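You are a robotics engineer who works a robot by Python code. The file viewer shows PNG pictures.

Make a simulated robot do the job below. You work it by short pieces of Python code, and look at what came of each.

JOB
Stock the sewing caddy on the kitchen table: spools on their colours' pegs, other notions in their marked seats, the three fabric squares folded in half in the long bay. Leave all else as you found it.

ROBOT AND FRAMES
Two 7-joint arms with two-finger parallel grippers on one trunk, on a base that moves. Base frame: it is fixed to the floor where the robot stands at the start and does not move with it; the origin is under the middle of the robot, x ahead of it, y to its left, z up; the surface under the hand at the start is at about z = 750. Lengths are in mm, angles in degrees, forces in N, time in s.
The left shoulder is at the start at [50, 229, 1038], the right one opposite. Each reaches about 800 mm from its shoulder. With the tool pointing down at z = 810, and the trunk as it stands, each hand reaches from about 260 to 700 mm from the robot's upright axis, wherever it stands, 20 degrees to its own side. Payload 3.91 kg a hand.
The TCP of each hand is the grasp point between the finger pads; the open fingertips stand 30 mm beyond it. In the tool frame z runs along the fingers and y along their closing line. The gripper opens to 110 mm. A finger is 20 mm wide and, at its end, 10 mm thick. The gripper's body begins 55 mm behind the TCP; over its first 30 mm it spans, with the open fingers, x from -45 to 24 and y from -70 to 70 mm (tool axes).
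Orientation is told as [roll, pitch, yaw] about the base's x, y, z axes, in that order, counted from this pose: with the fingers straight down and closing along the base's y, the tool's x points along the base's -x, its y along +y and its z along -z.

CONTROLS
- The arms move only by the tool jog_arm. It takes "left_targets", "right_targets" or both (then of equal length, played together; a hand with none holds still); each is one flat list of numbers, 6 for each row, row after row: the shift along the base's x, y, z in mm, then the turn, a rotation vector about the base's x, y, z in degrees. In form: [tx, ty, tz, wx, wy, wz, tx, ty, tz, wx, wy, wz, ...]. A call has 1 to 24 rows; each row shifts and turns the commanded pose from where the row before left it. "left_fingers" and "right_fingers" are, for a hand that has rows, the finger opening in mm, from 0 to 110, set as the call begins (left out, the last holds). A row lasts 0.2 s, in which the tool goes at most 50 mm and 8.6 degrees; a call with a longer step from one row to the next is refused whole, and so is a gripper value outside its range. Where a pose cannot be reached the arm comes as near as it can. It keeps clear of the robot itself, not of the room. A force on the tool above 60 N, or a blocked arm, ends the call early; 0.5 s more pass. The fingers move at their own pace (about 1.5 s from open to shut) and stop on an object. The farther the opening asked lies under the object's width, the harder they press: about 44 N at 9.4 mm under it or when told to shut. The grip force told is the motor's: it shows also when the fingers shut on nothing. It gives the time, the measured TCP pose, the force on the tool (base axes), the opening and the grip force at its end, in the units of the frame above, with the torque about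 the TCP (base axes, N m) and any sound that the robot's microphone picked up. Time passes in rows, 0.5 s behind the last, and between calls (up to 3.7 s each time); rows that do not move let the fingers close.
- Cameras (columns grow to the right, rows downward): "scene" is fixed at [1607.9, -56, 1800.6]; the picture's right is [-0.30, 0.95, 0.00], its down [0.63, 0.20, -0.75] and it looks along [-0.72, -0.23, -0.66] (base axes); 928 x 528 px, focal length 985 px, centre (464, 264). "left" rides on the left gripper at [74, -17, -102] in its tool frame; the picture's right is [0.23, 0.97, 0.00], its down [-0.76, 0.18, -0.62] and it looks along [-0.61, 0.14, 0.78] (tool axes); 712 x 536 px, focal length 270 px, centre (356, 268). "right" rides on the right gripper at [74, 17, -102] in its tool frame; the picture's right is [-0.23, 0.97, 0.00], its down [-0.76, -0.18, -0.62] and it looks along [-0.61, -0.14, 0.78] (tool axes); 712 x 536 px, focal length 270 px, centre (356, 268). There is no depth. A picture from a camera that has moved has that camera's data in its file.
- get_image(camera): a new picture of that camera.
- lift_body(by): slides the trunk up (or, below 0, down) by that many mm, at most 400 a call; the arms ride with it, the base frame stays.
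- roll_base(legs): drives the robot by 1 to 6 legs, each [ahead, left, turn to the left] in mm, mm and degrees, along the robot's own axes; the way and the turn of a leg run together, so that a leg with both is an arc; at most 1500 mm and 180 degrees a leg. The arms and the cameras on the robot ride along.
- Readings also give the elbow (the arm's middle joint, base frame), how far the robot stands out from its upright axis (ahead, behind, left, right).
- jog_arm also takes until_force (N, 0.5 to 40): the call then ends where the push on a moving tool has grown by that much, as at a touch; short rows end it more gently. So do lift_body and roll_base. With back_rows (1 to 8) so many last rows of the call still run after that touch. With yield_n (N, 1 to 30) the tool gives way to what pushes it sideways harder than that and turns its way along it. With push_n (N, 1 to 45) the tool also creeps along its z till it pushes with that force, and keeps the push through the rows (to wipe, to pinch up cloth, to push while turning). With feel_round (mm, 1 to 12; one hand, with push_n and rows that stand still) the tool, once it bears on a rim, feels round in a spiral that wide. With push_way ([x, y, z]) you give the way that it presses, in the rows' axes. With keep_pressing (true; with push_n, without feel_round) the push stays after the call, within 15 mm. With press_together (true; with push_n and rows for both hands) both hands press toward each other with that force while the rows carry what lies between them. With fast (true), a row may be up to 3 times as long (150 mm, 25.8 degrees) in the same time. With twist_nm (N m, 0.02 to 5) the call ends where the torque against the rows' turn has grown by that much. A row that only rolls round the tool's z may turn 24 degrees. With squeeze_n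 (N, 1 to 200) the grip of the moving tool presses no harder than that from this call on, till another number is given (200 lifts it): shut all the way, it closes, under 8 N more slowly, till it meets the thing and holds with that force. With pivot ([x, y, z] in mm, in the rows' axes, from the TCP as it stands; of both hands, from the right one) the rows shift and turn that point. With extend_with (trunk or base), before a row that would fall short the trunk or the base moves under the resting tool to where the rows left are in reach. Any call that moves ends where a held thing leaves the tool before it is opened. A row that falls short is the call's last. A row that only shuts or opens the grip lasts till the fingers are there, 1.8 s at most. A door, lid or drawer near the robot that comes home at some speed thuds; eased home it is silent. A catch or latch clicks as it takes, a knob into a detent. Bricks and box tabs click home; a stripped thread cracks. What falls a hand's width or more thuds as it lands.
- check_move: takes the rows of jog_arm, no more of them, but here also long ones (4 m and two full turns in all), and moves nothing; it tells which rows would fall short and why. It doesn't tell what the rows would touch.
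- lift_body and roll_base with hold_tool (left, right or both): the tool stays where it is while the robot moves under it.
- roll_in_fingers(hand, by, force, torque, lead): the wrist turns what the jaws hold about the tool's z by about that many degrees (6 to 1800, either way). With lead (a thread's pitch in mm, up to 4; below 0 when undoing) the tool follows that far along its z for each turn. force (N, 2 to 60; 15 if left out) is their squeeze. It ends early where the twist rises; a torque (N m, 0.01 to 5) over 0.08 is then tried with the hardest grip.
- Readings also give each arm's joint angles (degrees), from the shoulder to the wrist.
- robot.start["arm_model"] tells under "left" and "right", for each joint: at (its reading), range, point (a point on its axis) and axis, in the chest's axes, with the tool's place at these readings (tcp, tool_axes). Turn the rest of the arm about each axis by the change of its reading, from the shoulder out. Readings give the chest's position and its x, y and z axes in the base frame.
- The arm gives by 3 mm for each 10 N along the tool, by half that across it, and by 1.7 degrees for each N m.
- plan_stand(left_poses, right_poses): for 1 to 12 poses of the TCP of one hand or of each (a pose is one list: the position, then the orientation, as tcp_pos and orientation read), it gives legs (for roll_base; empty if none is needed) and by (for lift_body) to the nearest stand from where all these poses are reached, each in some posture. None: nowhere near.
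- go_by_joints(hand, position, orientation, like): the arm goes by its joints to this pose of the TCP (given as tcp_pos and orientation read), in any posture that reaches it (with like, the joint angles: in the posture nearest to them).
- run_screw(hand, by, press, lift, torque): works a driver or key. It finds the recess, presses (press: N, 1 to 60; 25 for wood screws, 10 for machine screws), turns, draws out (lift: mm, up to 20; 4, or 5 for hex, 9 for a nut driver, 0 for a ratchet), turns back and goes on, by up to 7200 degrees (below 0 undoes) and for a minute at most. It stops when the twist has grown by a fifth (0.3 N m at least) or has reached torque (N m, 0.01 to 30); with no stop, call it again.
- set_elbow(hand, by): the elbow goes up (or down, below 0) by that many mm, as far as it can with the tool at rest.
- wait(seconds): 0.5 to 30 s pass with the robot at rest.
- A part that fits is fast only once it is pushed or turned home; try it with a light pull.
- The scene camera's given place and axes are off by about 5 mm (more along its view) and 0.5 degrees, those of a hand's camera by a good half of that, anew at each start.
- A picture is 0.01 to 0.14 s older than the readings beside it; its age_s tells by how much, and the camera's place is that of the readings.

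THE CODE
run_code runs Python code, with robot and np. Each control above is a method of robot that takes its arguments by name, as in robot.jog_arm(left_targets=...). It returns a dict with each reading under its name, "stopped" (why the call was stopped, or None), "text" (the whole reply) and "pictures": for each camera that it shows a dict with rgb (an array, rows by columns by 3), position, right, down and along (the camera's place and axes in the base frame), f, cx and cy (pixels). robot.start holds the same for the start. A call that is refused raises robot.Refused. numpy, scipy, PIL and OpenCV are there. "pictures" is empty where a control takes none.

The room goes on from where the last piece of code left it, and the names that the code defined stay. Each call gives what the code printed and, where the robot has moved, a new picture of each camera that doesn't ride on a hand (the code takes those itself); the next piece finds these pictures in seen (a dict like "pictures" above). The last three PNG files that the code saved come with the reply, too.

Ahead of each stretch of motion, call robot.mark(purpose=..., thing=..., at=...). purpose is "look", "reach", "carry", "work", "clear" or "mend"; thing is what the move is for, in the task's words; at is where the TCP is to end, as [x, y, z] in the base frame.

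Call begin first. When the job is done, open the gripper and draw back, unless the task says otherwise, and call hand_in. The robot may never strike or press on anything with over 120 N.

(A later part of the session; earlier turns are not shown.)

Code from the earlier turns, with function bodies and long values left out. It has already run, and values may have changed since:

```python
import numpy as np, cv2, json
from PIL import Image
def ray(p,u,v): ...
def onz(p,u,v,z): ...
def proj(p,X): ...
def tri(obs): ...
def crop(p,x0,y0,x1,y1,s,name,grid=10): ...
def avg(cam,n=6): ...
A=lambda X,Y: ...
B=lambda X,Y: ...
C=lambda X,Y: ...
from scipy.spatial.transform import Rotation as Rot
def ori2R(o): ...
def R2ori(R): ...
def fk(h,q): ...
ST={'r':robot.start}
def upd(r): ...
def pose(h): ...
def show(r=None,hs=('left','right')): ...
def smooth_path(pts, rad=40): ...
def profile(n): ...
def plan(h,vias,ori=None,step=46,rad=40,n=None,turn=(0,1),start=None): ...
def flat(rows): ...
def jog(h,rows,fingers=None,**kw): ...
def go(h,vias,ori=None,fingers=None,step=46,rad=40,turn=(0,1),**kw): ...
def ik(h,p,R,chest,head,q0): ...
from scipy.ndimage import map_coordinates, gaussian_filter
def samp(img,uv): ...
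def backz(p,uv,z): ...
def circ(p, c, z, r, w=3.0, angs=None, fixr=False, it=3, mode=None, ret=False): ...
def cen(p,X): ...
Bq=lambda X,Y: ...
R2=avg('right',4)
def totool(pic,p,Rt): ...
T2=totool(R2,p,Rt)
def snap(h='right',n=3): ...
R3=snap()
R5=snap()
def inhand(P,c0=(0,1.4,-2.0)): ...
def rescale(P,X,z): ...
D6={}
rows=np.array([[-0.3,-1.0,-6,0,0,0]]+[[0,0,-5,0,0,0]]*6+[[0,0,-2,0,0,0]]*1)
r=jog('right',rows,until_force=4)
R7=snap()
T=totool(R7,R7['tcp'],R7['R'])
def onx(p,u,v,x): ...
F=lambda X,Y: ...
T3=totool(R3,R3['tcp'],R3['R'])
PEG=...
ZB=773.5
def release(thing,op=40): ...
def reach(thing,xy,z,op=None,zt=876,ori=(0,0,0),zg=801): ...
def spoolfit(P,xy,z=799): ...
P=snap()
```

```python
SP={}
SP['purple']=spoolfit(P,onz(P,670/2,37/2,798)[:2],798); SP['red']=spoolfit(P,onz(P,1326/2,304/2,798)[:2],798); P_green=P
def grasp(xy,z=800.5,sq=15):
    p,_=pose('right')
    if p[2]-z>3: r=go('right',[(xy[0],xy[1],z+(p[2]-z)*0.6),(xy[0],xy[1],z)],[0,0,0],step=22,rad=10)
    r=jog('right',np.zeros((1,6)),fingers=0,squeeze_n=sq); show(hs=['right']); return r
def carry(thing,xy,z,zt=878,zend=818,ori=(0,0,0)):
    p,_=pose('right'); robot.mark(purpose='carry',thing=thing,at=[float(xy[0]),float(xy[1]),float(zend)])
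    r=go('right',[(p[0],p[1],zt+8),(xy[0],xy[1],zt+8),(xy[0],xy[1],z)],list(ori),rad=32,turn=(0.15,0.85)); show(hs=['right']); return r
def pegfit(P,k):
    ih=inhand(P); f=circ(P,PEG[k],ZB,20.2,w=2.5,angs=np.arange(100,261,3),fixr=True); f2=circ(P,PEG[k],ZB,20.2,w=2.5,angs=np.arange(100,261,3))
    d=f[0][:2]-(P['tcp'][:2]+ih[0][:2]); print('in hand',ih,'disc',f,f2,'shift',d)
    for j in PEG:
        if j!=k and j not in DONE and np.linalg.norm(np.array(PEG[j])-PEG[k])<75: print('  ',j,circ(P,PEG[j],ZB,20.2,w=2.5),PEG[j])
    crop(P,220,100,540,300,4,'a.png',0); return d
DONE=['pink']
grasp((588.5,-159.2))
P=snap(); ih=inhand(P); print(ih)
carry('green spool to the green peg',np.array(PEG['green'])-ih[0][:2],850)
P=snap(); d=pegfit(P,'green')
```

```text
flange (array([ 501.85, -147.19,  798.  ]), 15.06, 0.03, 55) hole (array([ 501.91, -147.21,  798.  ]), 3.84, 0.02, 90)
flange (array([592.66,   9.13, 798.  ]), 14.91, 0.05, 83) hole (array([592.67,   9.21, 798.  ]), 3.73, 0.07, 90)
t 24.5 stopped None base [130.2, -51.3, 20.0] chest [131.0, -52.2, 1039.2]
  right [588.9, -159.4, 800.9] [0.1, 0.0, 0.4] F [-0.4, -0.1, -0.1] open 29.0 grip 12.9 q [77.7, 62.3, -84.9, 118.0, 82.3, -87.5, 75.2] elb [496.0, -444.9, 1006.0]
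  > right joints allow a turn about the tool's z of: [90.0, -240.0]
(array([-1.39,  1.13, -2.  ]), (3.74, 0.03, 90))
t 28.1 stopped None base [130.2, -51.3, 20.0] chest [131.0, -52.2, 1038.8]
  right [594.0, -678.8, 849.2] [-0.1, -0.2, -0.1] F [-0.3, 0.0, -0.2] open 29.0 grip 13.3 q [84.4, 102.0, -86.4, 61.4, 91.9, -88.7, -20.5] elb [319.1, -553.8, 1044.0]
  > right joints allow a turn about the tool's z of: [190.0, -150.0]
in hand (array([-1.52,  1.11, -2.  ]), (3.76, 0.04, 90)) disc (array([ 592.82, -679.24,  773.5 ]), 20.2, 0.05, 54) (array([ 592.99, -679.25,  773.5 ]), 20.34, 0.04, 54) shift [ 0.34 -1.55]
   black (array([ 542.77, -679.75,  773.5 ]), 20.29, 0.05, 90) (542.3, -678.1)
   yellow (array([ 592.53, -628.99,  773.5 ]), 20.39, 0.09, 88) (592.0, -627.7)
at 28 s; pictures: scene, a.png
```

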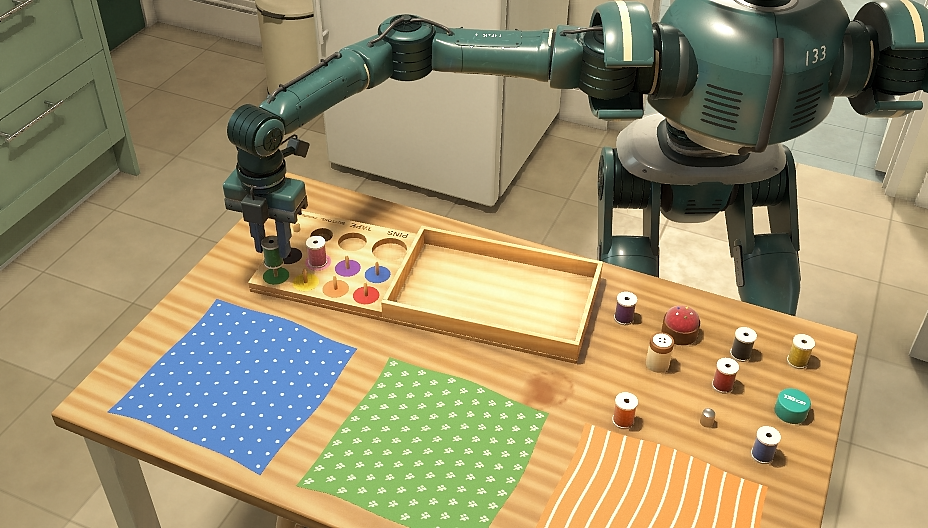

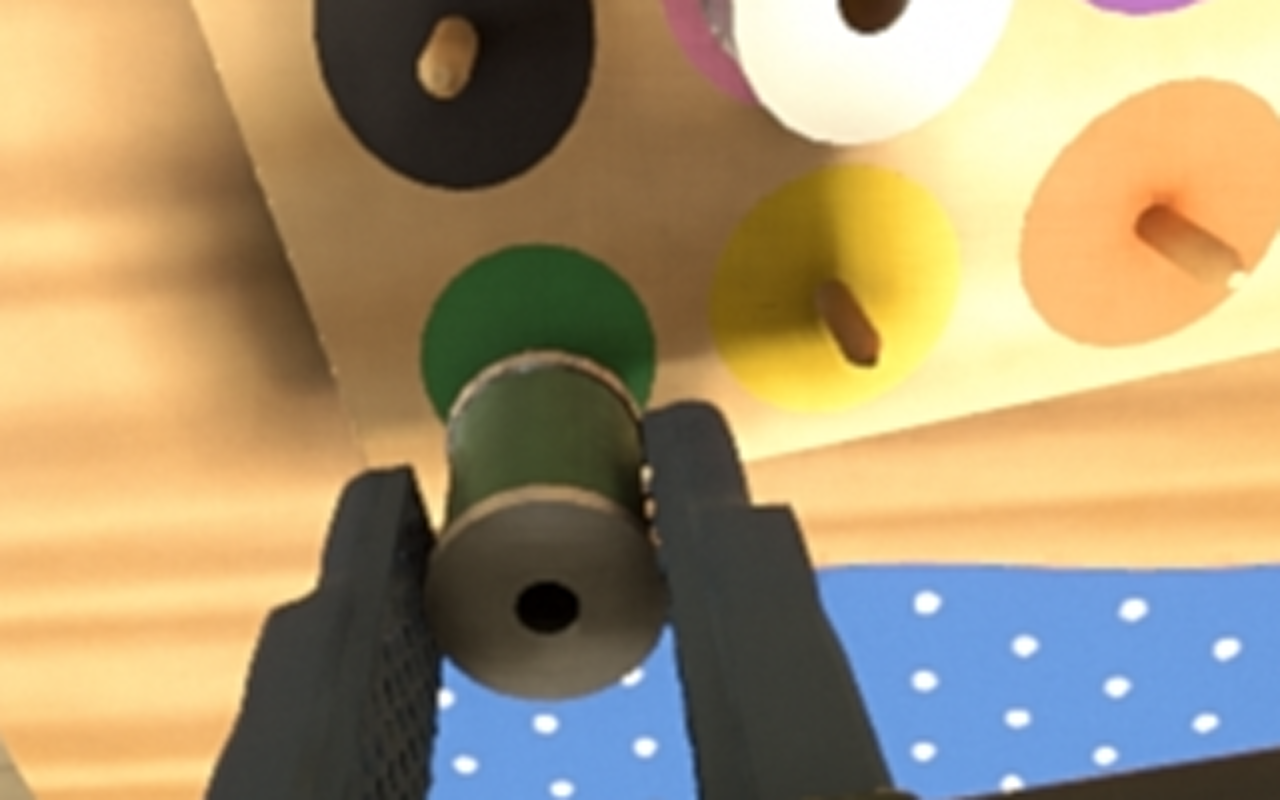

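```python
def seat(d,zc=818,f=4):
    p,_=pose('right'); dz=p[2]-(zc-4)
    n=int(np.ceil((dz-6)/5)); rows=np.array([[d[0],d[1],-6,0,0,0]]+[[0,0,-(dz-6)/n,0,0,0]]*n)
    r=jog('right',rows,until_force=f); show(hs=['right']); z=r['right_tcp_pos'][2]
    return z<zc+4 and abs(r['right_ft_force'][0])<4 and abs(r['right_ft_force'][1])<4
ok=seat(d); print(ok)
if ok:
    DONE.append('green'); release('green spool')
    SP['orange']=onz(R2,831/2,455/2,798.5); print(SP['orange'])
    reach('orange spool',SP['orange'][:2]-[0,1.2],846,op=46)
    P=snap(); c=spoolfit(P,SP['orange'][:2],798)
    Image.fromarray(P['rgb']).save('r.png')
```

```text
t 30.2 stopped stopped in row 7 (right hand): the force on the tool changed by as much as was asked; the commanded pose now lies on the row's line, as far along as the tool got base [130.2, -51.3, 20.0] chest [131.0, -52.2, 1038.7]
  right [593.9, -680.2, 820.5] [-0.2, -0.3, -0.2] F [-0.6, 0.2, 0.5] open 29.0 grip 12.9 q [82.4, 101.5, -91.2, 60.7, 95.5, -82.9, -20.9] elb [321.9, -553.9, 1044.1]
  > right joints allow a turn about the tool's z of: [190.0, -150.0]
  > stopped in row 7 (right hand): the force on the tool changed by as much as was asked; the commanded pose now lies on the row's line, as far along as the tool got
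True
[ 699.31 -112.04  798.5 ]
t 34.6 stopped None base [130.2, -51.3, 20.0] chest [131.0, -52.2, 1039.0]
  right [699.2, -113.2, 846.6] [0.1, 0.1, -0.1] F [-0.4, -0.2, 0.0] open 46.1 grip 0.0 q [83.8, 46.1, -81.5, 88.8, 85.8, -93.9, 62.3] elb [542.1, -369.1, 1016.9]
  > right joints allow a turn about the tool's z of: [110.0, -230.0]
flange (array([ 699.79, -112.4 ,  798.  ]), 14.44, 0.16, 52) hole (array([ 701.4 , -112.53,  798.  ]), 3.67, 0.05, 90)
at 35 s; pictures: scene, r.png
```

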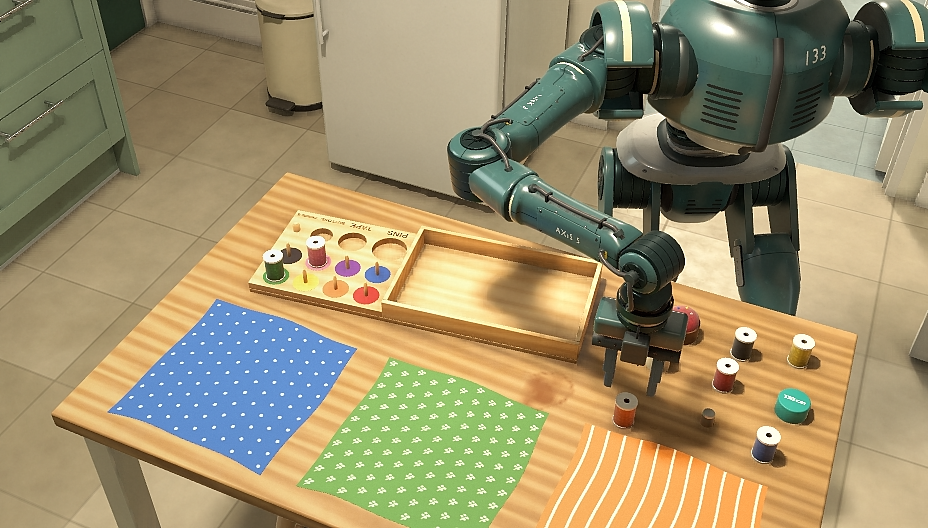

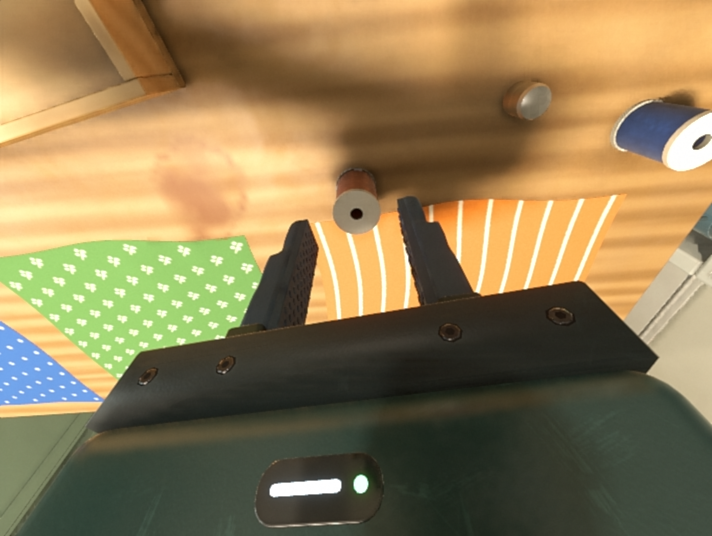

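```python
P_or=P
SP['blue']=onz(R2,1326/2,358/2,798.5)
def place_spool(k):
    P=snap(); ih=inhand(P); print('ih',ih)
    assert ih[1][2]>70 and np.linalg.norm(ih[0][:2])<6
    carry(f'{k} spool to the {k} peg',np.array(PEG[k])+[0.2,-0.4]-ih[0][:2],851)
    P=snap(); d=pegfit(P,k)
    if np.linalg.norm(d)>3: return False
    ok=seat(d)
    if ok: DONE.append(k)
    return ok
grasp(c[:2]-[0,1.2])
ok=place_spool('orange'); print(ok)
if ok:
    release('orange spool')
    reach('red spool',SP['red'][:2]+[0.5,-0.5],801,op=50)
    P=snap(); c=spoolfit(P,SP['red'][:2],798.5)
    Image.fromarray(P['rgb']).save('r.png')
```

```text
t 37.5 stopped None base [130.2, -51.3, 20.0] chest [131.0, -52.2, 1039.0]
  right [701.7, -113.4, 800.1] [0.1, 0.1, -0.1] F [-0.2, -0.1, -0.1] open 29.3 grip 12.1 q [79.0, 45.6, -82.7, 87.4, 82.5, -89.0, 61.4] elb [540.9, -366.9, 998.1]
  > right joints allow a turn about the tool's z of: [110.0, -230.0]
ih (array([ 0.01,  0.97, -2.  ]), (3.84, 0.03, 90))
t 40.9 stopped None base [130.2, -51.3, 20.0] chest [130.7, -52.3, 1038.6]
  right [591.9, -579.8, 851.4] [0.0, 0.0, -0.2] F [-0.3, -0.3, -0.4] open 29.3 grip 12.6 q [83.7, 107.2, -85.5, 86.9, 92.0, -88.5, 0.0] elb [292.2, -558.9, 1048.0]
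  > right joints allow a turn about the tool's z of: [170.0, -170.0]
in hand (array([-0.17,  1.01, -2.  ]), (3.85, 0.03, 90)) disc (array([ 591.87, -578.75,  773.5 ]), 20.2, 0.07, 54) (array([ 592.05, -578.74,  773.5 ]), 20.35, 0.07, 54) shift [0.14 0.03]
   purple (array([ 541.93, -579.25,  773.5 ]), 20.33, 0.04, 90) (541.5, -578.4)
   blue (array([ 541.43, -529.07,  773.5 ]), 20.35, 0.04, 90) (541.1, -528.3)
   yellow (array([ 592.4 , -628.85,  773.5 ]), 20.27, 0.15, 73) (592.0, -627.7)
   red (array([ 591.66, -528.53,  773.5 ]), 20.35, 0.05, 90) (591.2, -527.7)
t 43.2 stopped stopped in row 8 (right hand): the force on the tool changed by as much as was asked; the commanded pose now lies on the row's line, as far along as the tool got base [130.2, -51.3, 20.0] chest [130.6, -52.2, 1038.6]
  right [592.5, -579.2, 818.5] [-0.1, 0.0, 0.3] F [-1.0, -0.3, 0.0] open 29.3 grip 12.6 q [81.4, 106.6, -89.9, 86.6, 92.9, -82.1, -0.4] elb [295.1, -558.1, 1049.0]
  > right joints allow a turn about the tool's z of: [170.0, -170.0]
  > stopped in row 8 (right hand): the force on the tool changed by as much as was asked; the commanded pose now lies on the row's line, as far along as the tool got
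True
t 47.9 stopped None base [130.2, -51.3, 20.0] chest [130.6, -52.3, 1038.7]
  right [592.0, 8.5, 801.1] [-0.1, 0.1, -0.1] F [-0.4, -0.4, -0.4] open 50.4 grip 0.0 q [80.5, 30.9, -86.5, 98.9, 81.8, -90.0, 87.9] elb [560.9, -290.0, 994.0]
  > right joints allow a turn about the tool's z of: [80.0, -260.0]
flange (array([592.57,  11.48, 798.5 ]), 14.45, 0.51, 39) hole (array([594.5 ,  11.14, 798.5 ]), 3.72, 0.04, 90)
at 48 s; pictures: scene, a.png, r.png
```

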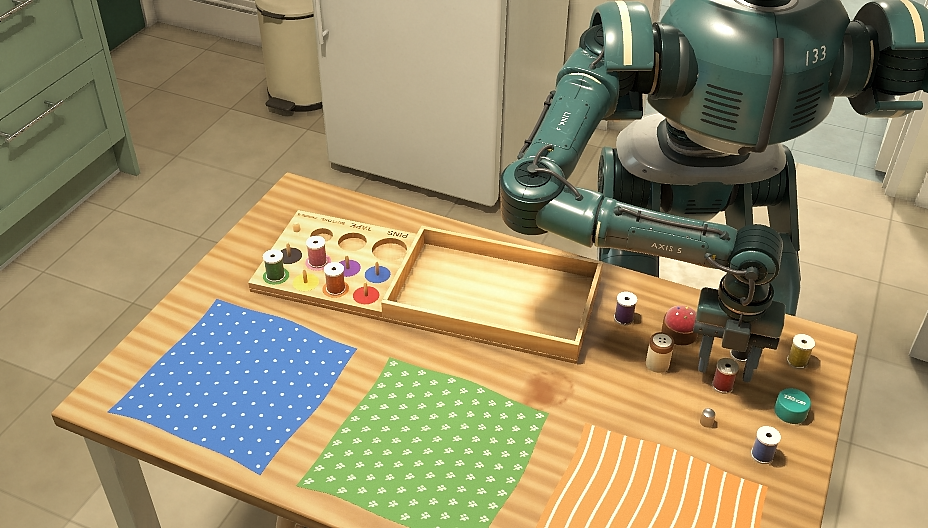

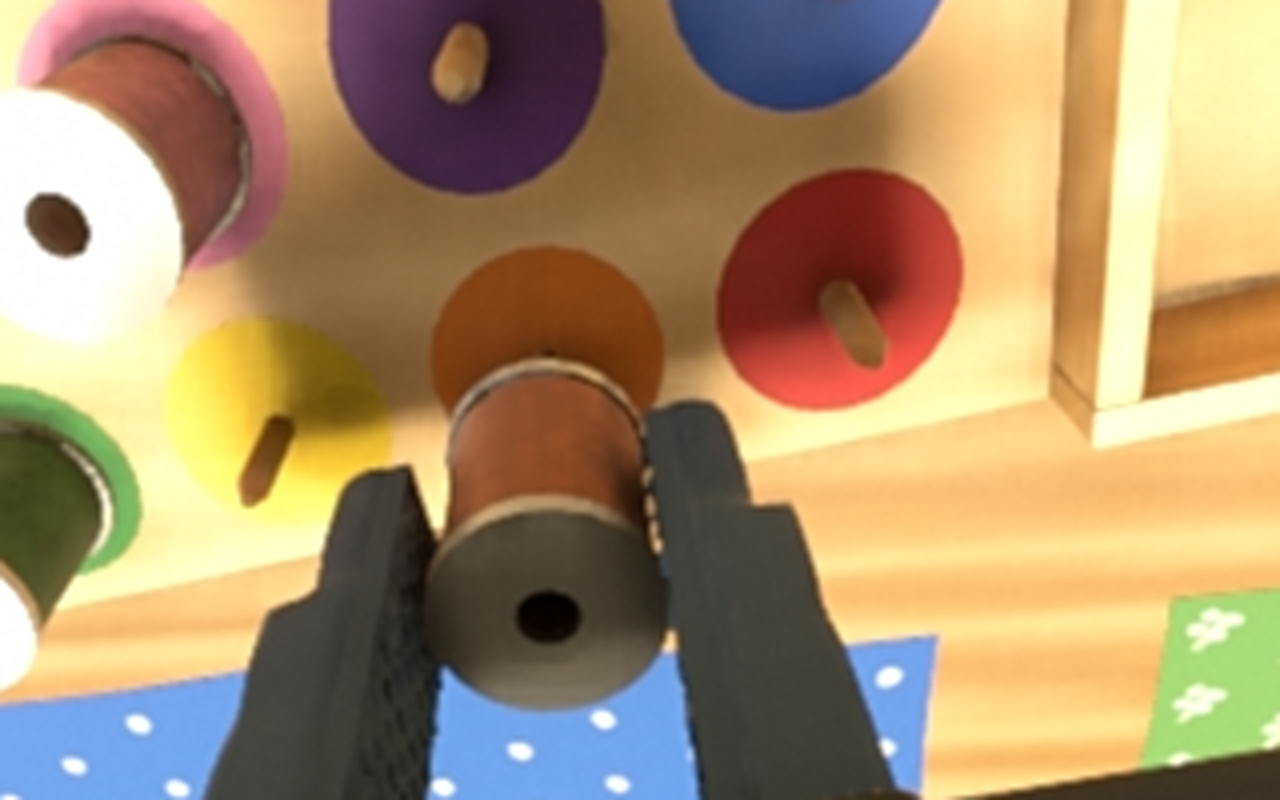

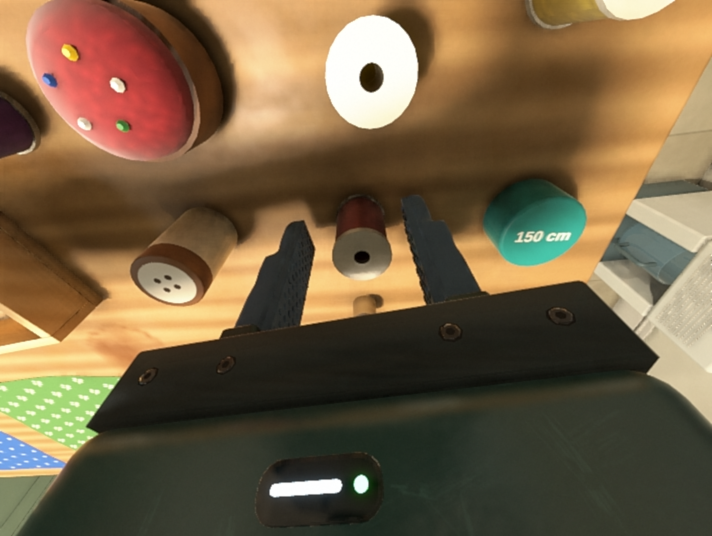

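```python
P_red=P
SP['black']=spoolfit(P,onz(P,371,76,798.5)[:2],798.5)
print('wall base',onz(R5,1050/2,428/2,773.5),onz(R5,1113/2,5/2,773.5))
def Rz(a): return Rot.from_euler('z',a,degrees=True).as_matrix()
def inhand(P,c0=None):
    yaw=R2ori(P['R'])[2]; c=P['tcp']+Rz(yaw)@np.array([0,1.2,-2.0])
    g=np.arange(-6,6.1,0.5); X=np.stack(np.meshgrid(c[0]+g,c[1]+g,indexing='ij'),-1); X=np.concatenate([X,np.full(X.shape[:2]+(1,),c[2])],-1)
    v=gaussian_filter(samp(P['rgb'].astype(float),proj(P,X)).sum(-1),4); i=np.unravel_index(v.argmin(),v.shape)
    f=circ(P,X[i],c[2],3.75,w=2,mode=[1,1,1]); return f[0]-P['tcp'],f[1:]
def pegfit(P,k):
    yaw=R2ori(P['R'])[2]; an=np.arange(100,261,3)+yaw
    ih=inhand(P); f=circ(P,PEG[k],ZB,20.3,w=3,angs=an,fixr=True); f2=circ(P,f[0],ZB,20.3,w=2.5,angs=an)
    d=f[0][:2]-(P['tcp'][:2]+ih[0][:2]); print('in hand',ih,'disc',f,f2,'shift',d)
    for j in PEG:
        if j!=k and j not in DONE and np.linalg.norm(np.array(PEG[j])-PEG[k])<75: print('  ',j,circ(P,PEG[j],ZB,20.2,w=2.5),PEG[j])
    crop(P,220,100,540,300,4,'a.png',0); return d if f[3]>35 else np.array([99,99])
def place_spool(k,yaw=0,auto=True):
    P=snap(); ih=inhand(P); print('ih',ih); y0=R2ori(P['R'])[2]
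    assert ih[1][2]>70 and np.linalg.norm(ih[0][:2])<6
    carry(f'{k} spool to the {k} peg',np.array(PEG[k])+[0.3,-0.7]-(Rz(yaw-y0)@ih[0])[:2],851,ori=(0,0,yaw))
    P=snap(); d=pegfit(P,k); ST['P']=P; ST['d']=d
    if np.linalg.norm(d)>3 or not auto: return False
    ok=seat(d)
    if ok: DONE.append(k)
    return ok
grasp(c[:2]-[0,1.2])
ok=place_spool('red',70,auto=False); print(ok)
```

```text
flange (array([525.61,  29.34, 798.5 ]), 14.75, 0.03, 90) hole (array([525.61,  29.36, 798.5 ]), 3.83, 0.02, 90)
wall base [ 618.97 -491.79  773.5 ] [ 477.73 -494.9   773.5 ]
t 49.8 stopped None base [130.2, -51.3, 20.0] chest [130.7, -52.3, 1038.7]
  right [592.2, 8.4, 800.9] [-0.1, 0.1, -0.1] F [-0.3, -0.3, -0.5] open 27.1 grip 12.0 q [80.5, 30.9, -86.5, 98.9, 81.8, -90.0, 87.9] elb [560.9, -290.0, 994.0]
  > right joints allow a turn about the tool's z of: [80.0, -260.0]
ih (array([ 2.09,  1.19, -2.  ]), (3.72, 0.02, 90))
t 53.6 stopped None base [130.2, -51.3, 20.0] chest [130.7, -52.3, 1038.8]
  right [592.0, -530.8, 851.6] [0.2, -0.1, 69.9] F [-0.2, -0.2, -0.5] open 27.1 grip 13.3 q [79.8, 107.1, -82.5, 95.9, 92.9, -87.6, -61.0] elb [293.1, -558.1, 1054.2]
  > right joints allow a turn about the tool's z of: [230.0, -110.0]
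in hand (array([-0.43,  2.85, -2.  ]), (3.8, 0.05, 90)) disc (array([ 593.03, -531.42,  773.5 ]), 20.3, 0.05, 54) (array([ 593.04, -531.39,  773.5 ]), 20.32, 0.05, 54) shift [ 1.46 -3.47]
   purple (array([ 543.31, -582.13,  773.5 ]), 20.33, 0.04, 90) (541.5, -578.4)
   blue (array([ 542.77, -531.88,  773.5 ]), 20.35, 0.05, 90) (541.1, -528.3)
False
at 54 s; pictures: scene, a.png
```

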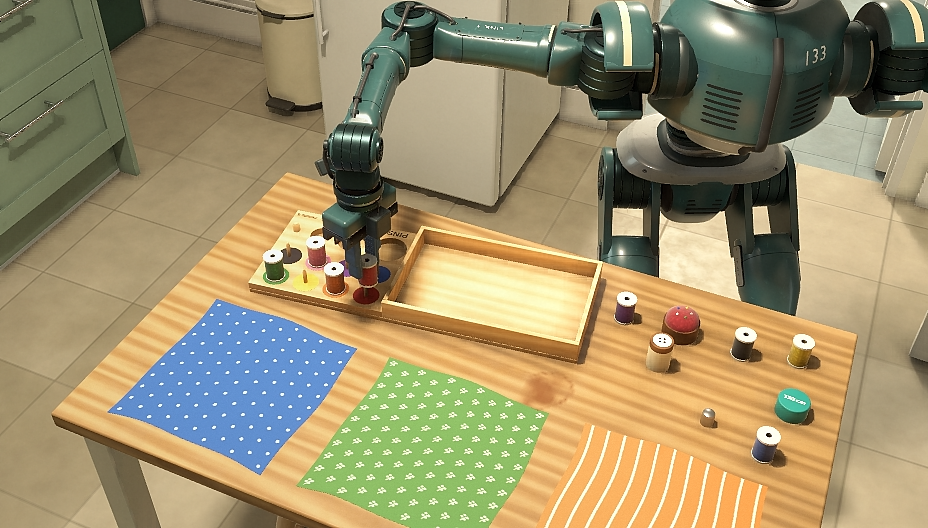

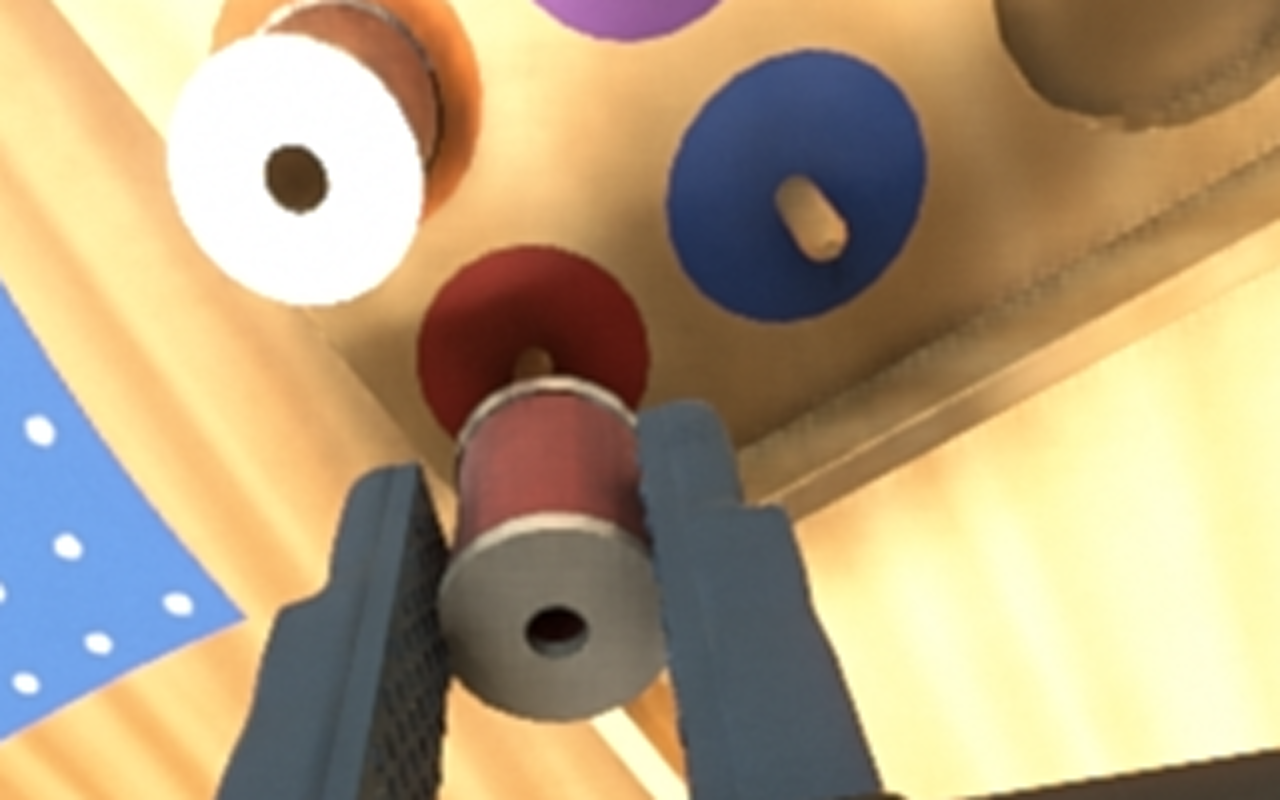

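```python
ok=seat([1.45,-3.1]); print(ok)
if ok:
    DONE.append('red'); release('red spool')
    print(SP['blue'])
    reach('blue spool',SP['blue'][:2]+[1.5,1.0],846,op=48)
    P=snap(); c=spoolfit(P,SP['blue'][:2]+[1,2],798.5)
    Image.fromarray(P['rgb']).save('r.png')
```

```text
t 54.7 stopped stopped in row 2 (right hand): the force on the tool changed by as much as was asked; the commanded pose now lies on the row's line, as far along as the tool got base [130.2, -51.3, 20.0] chest [130.7, -52.3, 1038.7]
  right [593.6, -533.7, 847.6] [0.3, -0.1, 69.9] F [-0.6, -0.1, -0.3] open 27.1 grip 13.4 q [79.4, 106.8, -82.9, 95.0, 93.0, -86.9, -61.6] elb [295.1, -558.0, 1054.0]
  > right joints allow a turn about the tool's z of: [230.0, -110.0]
  > stopped in row 2 (right hand): the force on the tool changed by as much as was asked; the commanded pose now lies on the row's line, as far along as the tool got
False
at 55 s; pictures: scene
```

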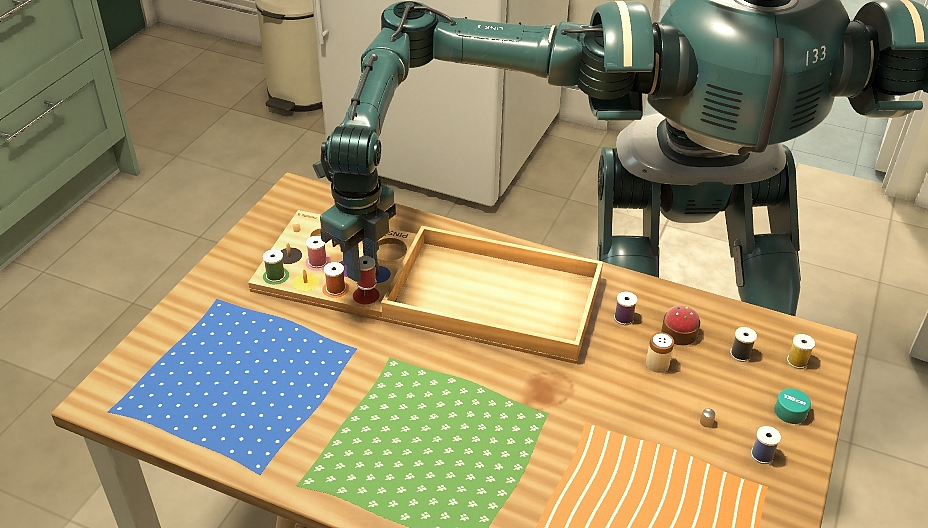

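```python
print(r['text'] if 0 else ST['r']['text'])
P=snap(); d=pegfit(P,'red'); crop(P,300,140,420,290,8,'a.png')
S=avg('scene',4); crop(S,330,235,400,315,12,'b.png')
print(circ(P,P['tcp'][:2]+[-0.4,2.4],P['tcp'][2]-2,14.8,w=2,angs=np.r_[30:130:3]))
```

```text
time_s: 54.7
left_tcp_pos: [388.9, 350.2, 959.7]
left_orientation: [0.1, 0.1, 20.0]
left_ft_force: [0.3, 0.1, -0.4]
left_ft_torque: [-0.01, 0.04, 0.0]
left_opening: 109.9
left_gripper_force: 0.0
left_joint angles: [97.9, 66.5, -77.4, 116.9, -77.8, 106.2, -127.5]
left_elbow: [135.8, 487.9, 1063.0]
right_tcp_pos: [593.6, -533.7, 847.6]
right_orientation: [0.3, -0.1, 69.9]
right_ft_force: [-0.6, -0.1, -0.3]
right_ft_torque: [0.01, -0.07, 0.01]
right_opening: 27.1
right_gripper_force: 13.4
right_joint angles: [79.4, 106.8, -82.9, 95.0, 93.0, -86.9, -61.6]
right_elbow: [295.1, -558.0, 1054.0]
right joints allow a turn about the tool's z of: [230.0, -110.0]
trunk travel left (down, up): [-259.0, 244.0]
robot x, y, heading: [130.2, -51.3, 20.0]
stands out: [430.0, 300.0, 570.0, 680.0]
chest position: [130.7, -52.3, 1038.7]
chest axes: [[0.9397, 0.342, 0.0], [-0.342, 0.9397, 0.0], [0.0, 0.0, 1.0]]
stopped in row 2 (right hand): the force on the tool changed by as much as was asked; the commanded pose now lies on the row's line, as far along as the tool got
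in hand (array([-0.6 ,  3.13, -2.  ]), (3.81, 0.04, 90)) disc (array([ 592.9, -531.4,  773.5]), 20.3, 0.05, 54) (array([ 592.88, -531.44,  773.5 ]), 20.26, 0.05, 54) shift [-0.1  -0.83]
   purple (array([ 543.15, -582.1 ,  773.5 ]), 20.35, 0.05, 90) (541.5, -578.4)
   blue (array([ 542.63, -531.83,  773.5 ]), 20.38, 0.05, 90) (541.1, -528.3)
(array([ 592.8 , -530.96,  845.6 ]), 14.79, 0.1, 31)
at 55 s; pictures: a.png, b.png
```

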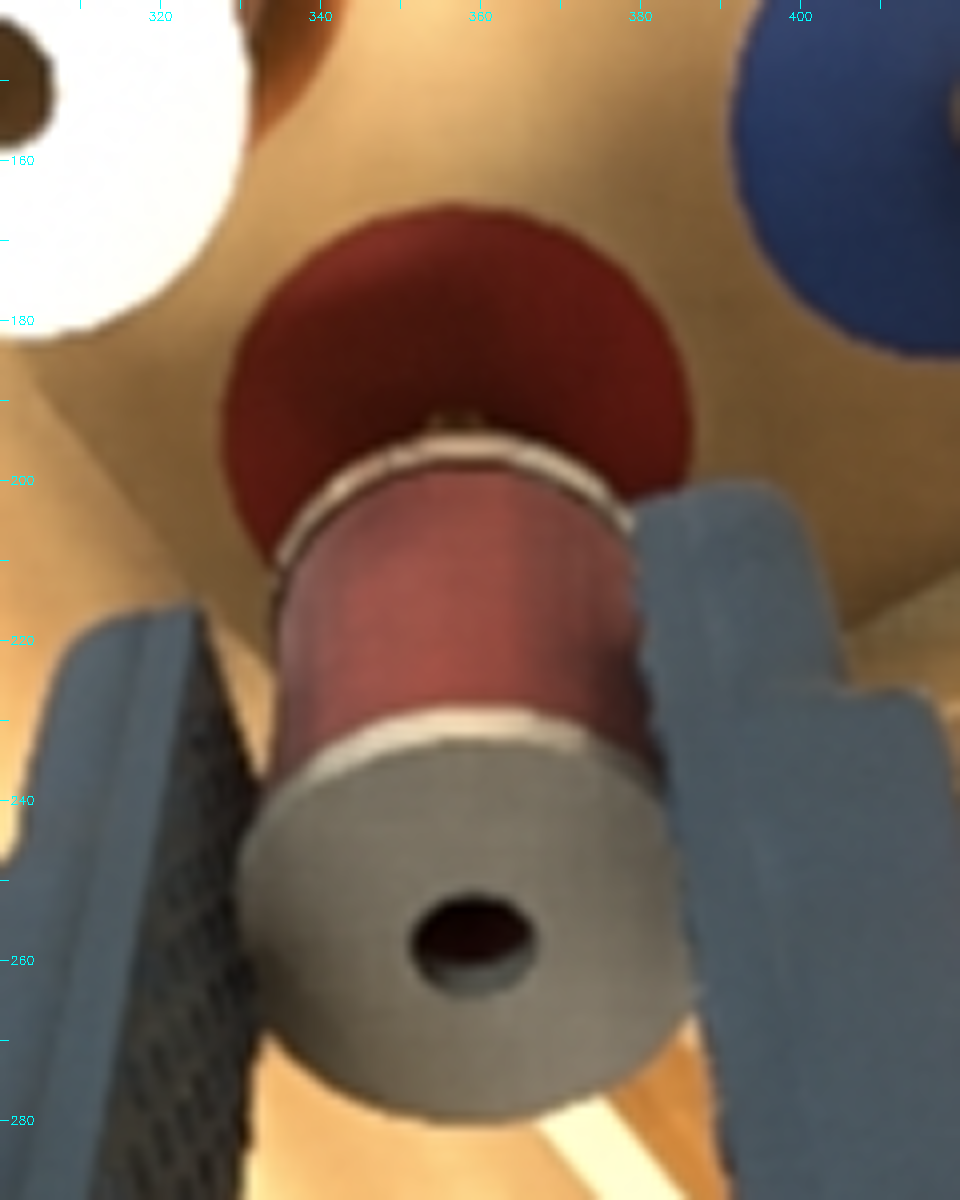

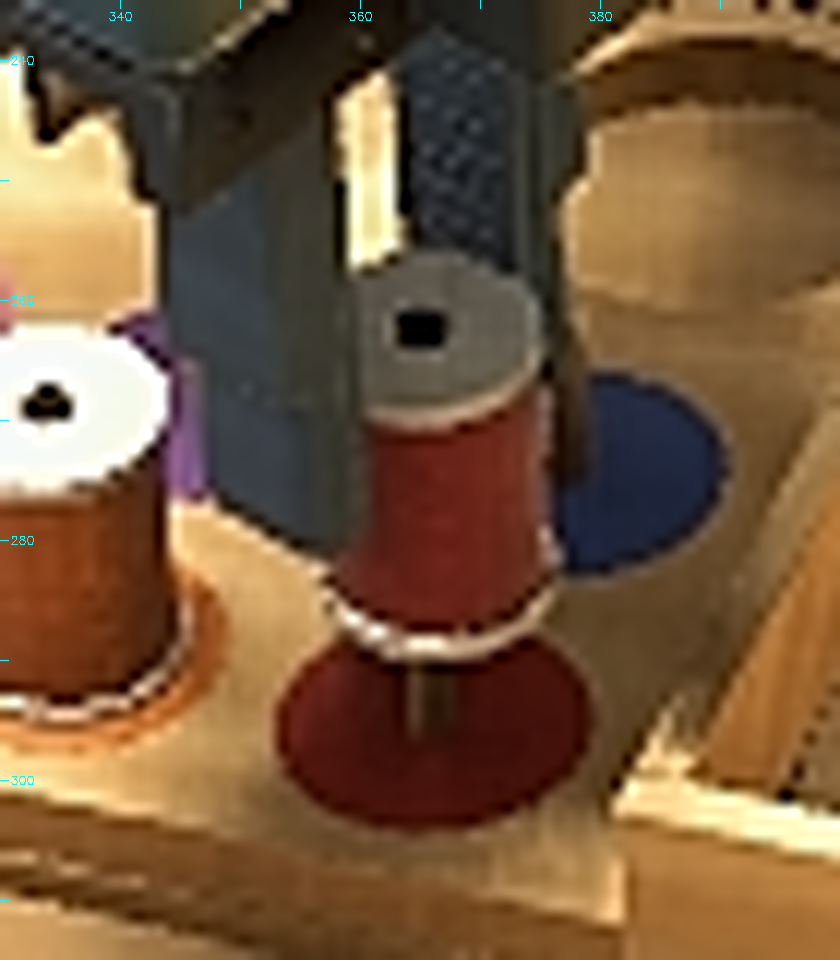

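```python
rows=np.array([[-0.1,-1.2,0,0,0,0]]+[[0,0,-2.5,0,0,0]]*2+[[0,0,-4.8,0,0,0]]*6)
r=jog('right',rows,until_force=4); show(hs=['right'])
P=snap(); print(inhand(P)); crop(P,300,140,420,290,6,'a.png')
```

```text
t 57.1 stopped stopped in row 9 (right hand): the force on the tool changed by as much as was asked; the commanded pose now lies on the row's line, as far along as the tool got base [130.2, -51.3, 20.0] chest [130.7, -52.3, 1038.7]
  right [593.1, -535.6, 821.1] [0.2, 0.0, 69.9] F [-0.6, -1.0, 0.1] open 27.1 grip 13.0 q [77.3, 106.5, -86.3, 94.6, 93.0, -81.5, -61.9] elb [297.2, -558.1, 1054.9]
  > right joints allow a turn about the tool's z of: [230.0, -110.0]
  > stopped in row 9 (right hand): the force on the tool changed by as much as was asked; the commanded pose now lies on the row's line, as far along as the tool got
(array([-0.43,  2.96, -2.  ]), (3.8, 0.04, 90))
at 57 s; pictures: scene, a.png
```

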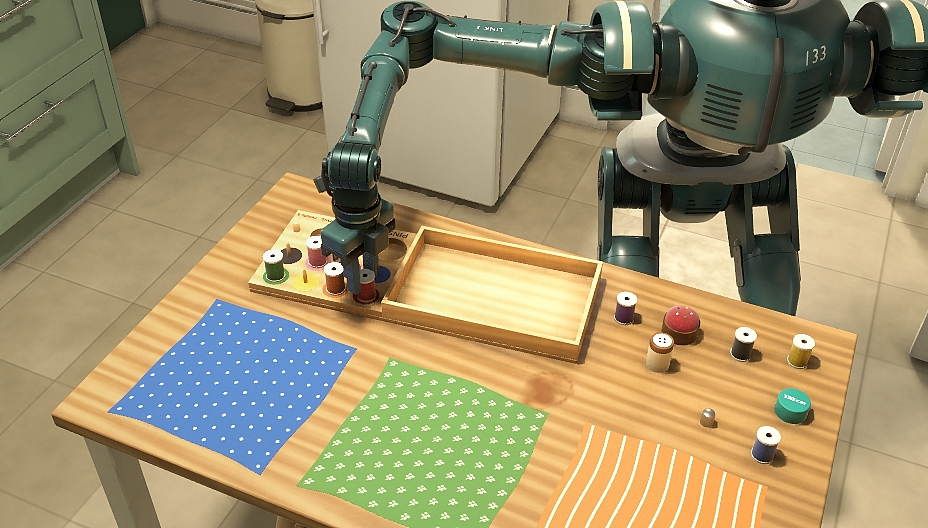

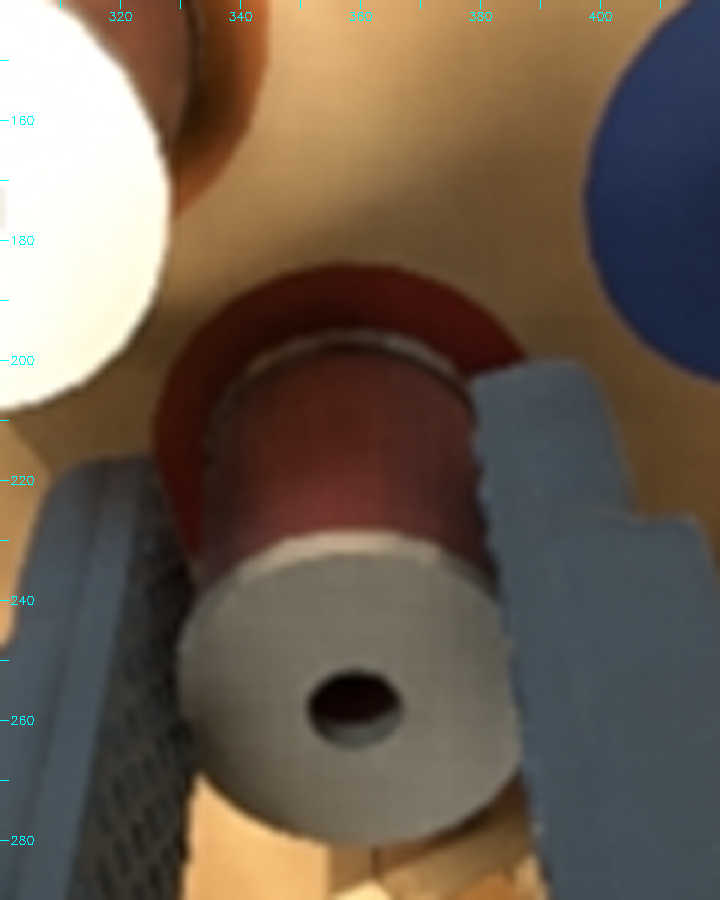

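```python
DONE.append('red'); release('red spool')
_ih=inhand
def inhand(P):
    o,f=_ih(P); X=P['tcp']+o; k=np.clip(3.82/f[0],0.985,1.035); k=1+(k-1)*0.8
    return P['position']+(X-P['position'])*k-P['tcp'],f
def seat(d,zc=819,f=4):
    p,_=pose('right'); dz=p[2]-(zc-4)
    n=int(np.ceil((dz-8)/5)); rows=np.array([[d[0],d[1],-3,0,0,0],[0,0,-5,0,0,0]]+[[0,0,-(dz-8)/n,0,0,0]]*n)
    r=jog('right',rows,until_force=f); show(hs=['right']); z=r['right_tcp_pos'][2]
    return z<zc+4.5 and abs(r['right_ft_force'][0])<4 and abs(r['right_ft_force'][1])<4
def place_spool(k,yaw=0,auto=True):
    P=snap(); ih=inhand(P); print('ih',ih); y0=R2ori(P['R'])[2]
    assert ih[1][2]>70 and np.linalg.norm(ih[0][:2])<6
    e=np.array([-2.8,0.45,0]); off=(Rz(yaw)@e-e)[:2]
    carry(f'{k} spool to the {k} peg',np.array(PEG[k])+[0.3,-0.8]+off-(Rz(yaw-y0)@ih[0])[:2],856,ori=(0,0,yaw))
    P=snap(); d=pegfit(P,k); ST['P']=P; ST['d']=d
    if np.linalg.norm(d)>3 or not auto: return False
    ok=seat(d)
    if ok: DONE.append(k)
    return ok
print(SP['blue'])
reach('blue spool',SP['blue'][:2]+[2.0,1.0],801,op=52)
P=snap(); c=spoolfit(P,SP['blue'][:2]+[2,2],798.5)
Image.fromarray(P['rgb']).save('r.png')
```

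```text
[700.    72.95 798.5 ]
t 61.8 stopped None base [130.2, -51.3, 20.0] chest [130.7, -52.3, 1038.7]
  right [701.3, 74.3, 800.8] [-0.1, 0.1, 0.2] F [-0.4, 0.0, -0.6] open 52.3 grip 0.0 q [80.7, 12.1, -81.7, 57.8, 79.0, -90.6, 64.9] elb [557.1, -189.1, 991.9]
  > right joints allow a turn about the tool's z of: [110.0, -230.0]
flange (array([705.26,  74.91, 798.5 ]), 13.72, 0.09, 56) hole (array([705.64,  74.8 , 798.5 ]), 3.82, 0.03, 90)
at 62 s; pictures: scene, r.png
```

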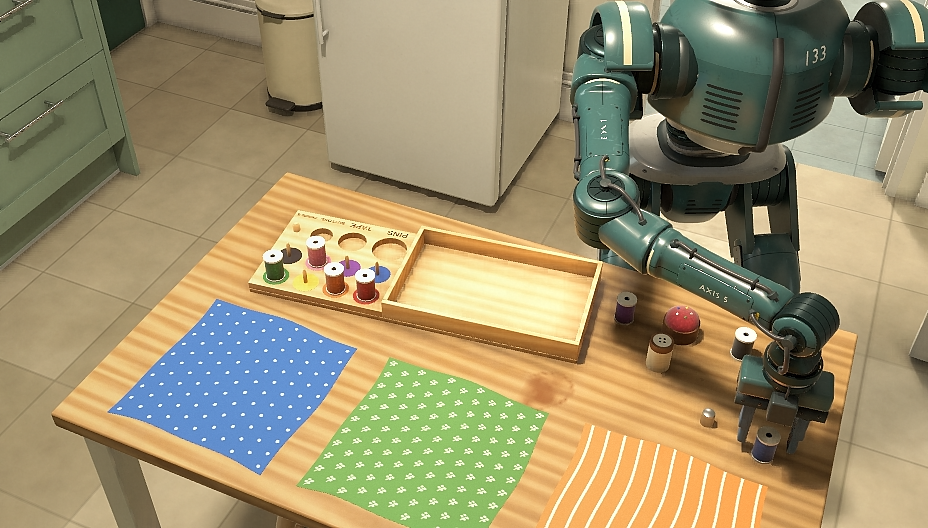

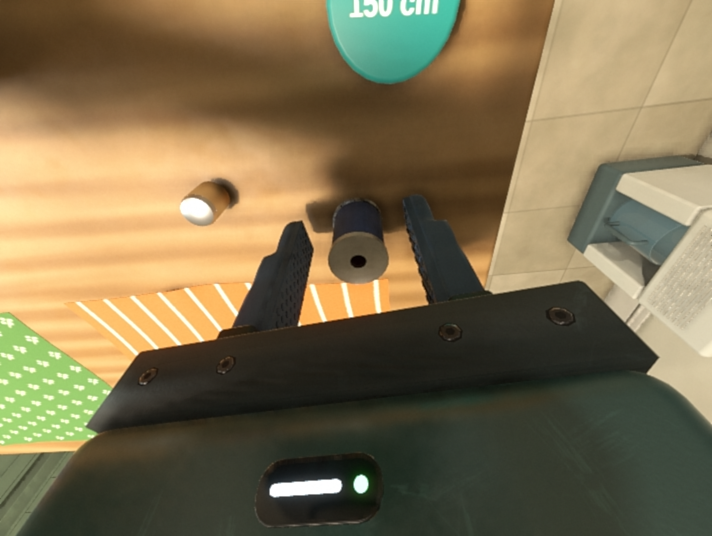

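```python
P_blue=P
go('right',[(706.8,73.7,800.8)],[0,0,0])
grasp(c[:2])
ok=place_spool('blue',0); print(ok)
if ok:
    release('blue spool',38)
    reach('black spool',SP['black'][:2]+[1.5,-1.0],801,op=50)
    P=snap(); c=spoolfit(P,SP['black'][:2],798.5)
    Image.fromarray(P['rgb']).save('r.png')
```

```text
t 64.4 stopped None base [130.2, -51.3, 20.0] chest [130.7, -52.3, 1038.7]
  right [706.7, 73.8, 800.8] [-0.1, 0.1, -0.3] F [-0.8, -0.3, -0.5] open 28.8 grip 12.5 q [80.8, 11.5, -81.6, 56.0, 78.9, -90.5, 64.1] elb [557.0, -185.8, 993.0]
  > right joints allow a turn about the tool's z of: [110.0, -230.0]
ih (array([-1.71,  1.27, -1.34]), (3.85, 0.04, 90))
t 68.4 stopped None base [130.2, -51.3, 20.0] chest [130.7, -52.0, 1039.8]
  right [542.5, -531.1, 855.7] [0.2, -0.2, 0.2] F [-0.5, -0.3, -0.5] open 28.8 grip 13.3 q [78.9, 116.5, -82.9, 105.5, 94.1, -85.8, 9.0] elb [242.9, -559.9, 1065.2]
  > right joints allow a turn about the tool's z of: [160.0, -180.0]
in hand (array([-1.69,  1.11, -0.74]), (3.89, 0.04, 90)) disc (array([ 541.86, -529.03,  773.5 ]), 20.3, 0.05, 54) (array([ 541.79, -529.03,  773.5 ]), 20.25, 0.05, 54) shift [1.05 0.95]
   purple (array([ 542.2 , -579.07,  773.5 ]), 20.21, 0.06, 80) (541.5, -578.4)
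t 70.9 stopped stopped in row 9 (right hand): the force on the tool changed by as much as was asked; the commanded pose now lies on the row's line, as far along as the tool got base [130.2, -51.3, 20.0] chest [130.6, -52.0, 1039.7]
  right [543.8, -530.1, 819.0] [0.0, -0.2, 0.1] F [-1.0, -0.9, -0.1] open 28.6 grip 12.5 q [77.0, 115.5, -88.3, 105.3, 92.8, -78.6, 9.5] elb [250.0, -560.2, 1065.9]
  > right joints allow a turn about the tool's z of: [160.0, -180.0]
  > stopped in row 9 (right hand): the force on the tool changed by as much as was asked; the commanded pose now lies on the row's line, as far along as the tool got
True
t 75.3 stopped None base [130.2, -51.3, 20.0] chest [130.9, -52.3, 1038.0]
  right [527.4, 27.9, 801.6] [0.0, -0.1, -0.1] F [-0.5, -0.5, -0.2] open 50.4 grip 0.0 q [76.6, 27.0, -83.5, 108.1, 78.7, -94.0, 100.1] elb [559.9, -271.0, 974.1]
  > right joints allow a turn about the tool's z of: [80.0, -270.0]
flange (array([522.4 ,  30.62, 798.5 ]), 14.58, 0.33, 52) hole (array([524.  ,  30.09, 798.5 ]), 3.72, 0.03, 90)
at 75 s; pictures: scene, a.png, r.png
```

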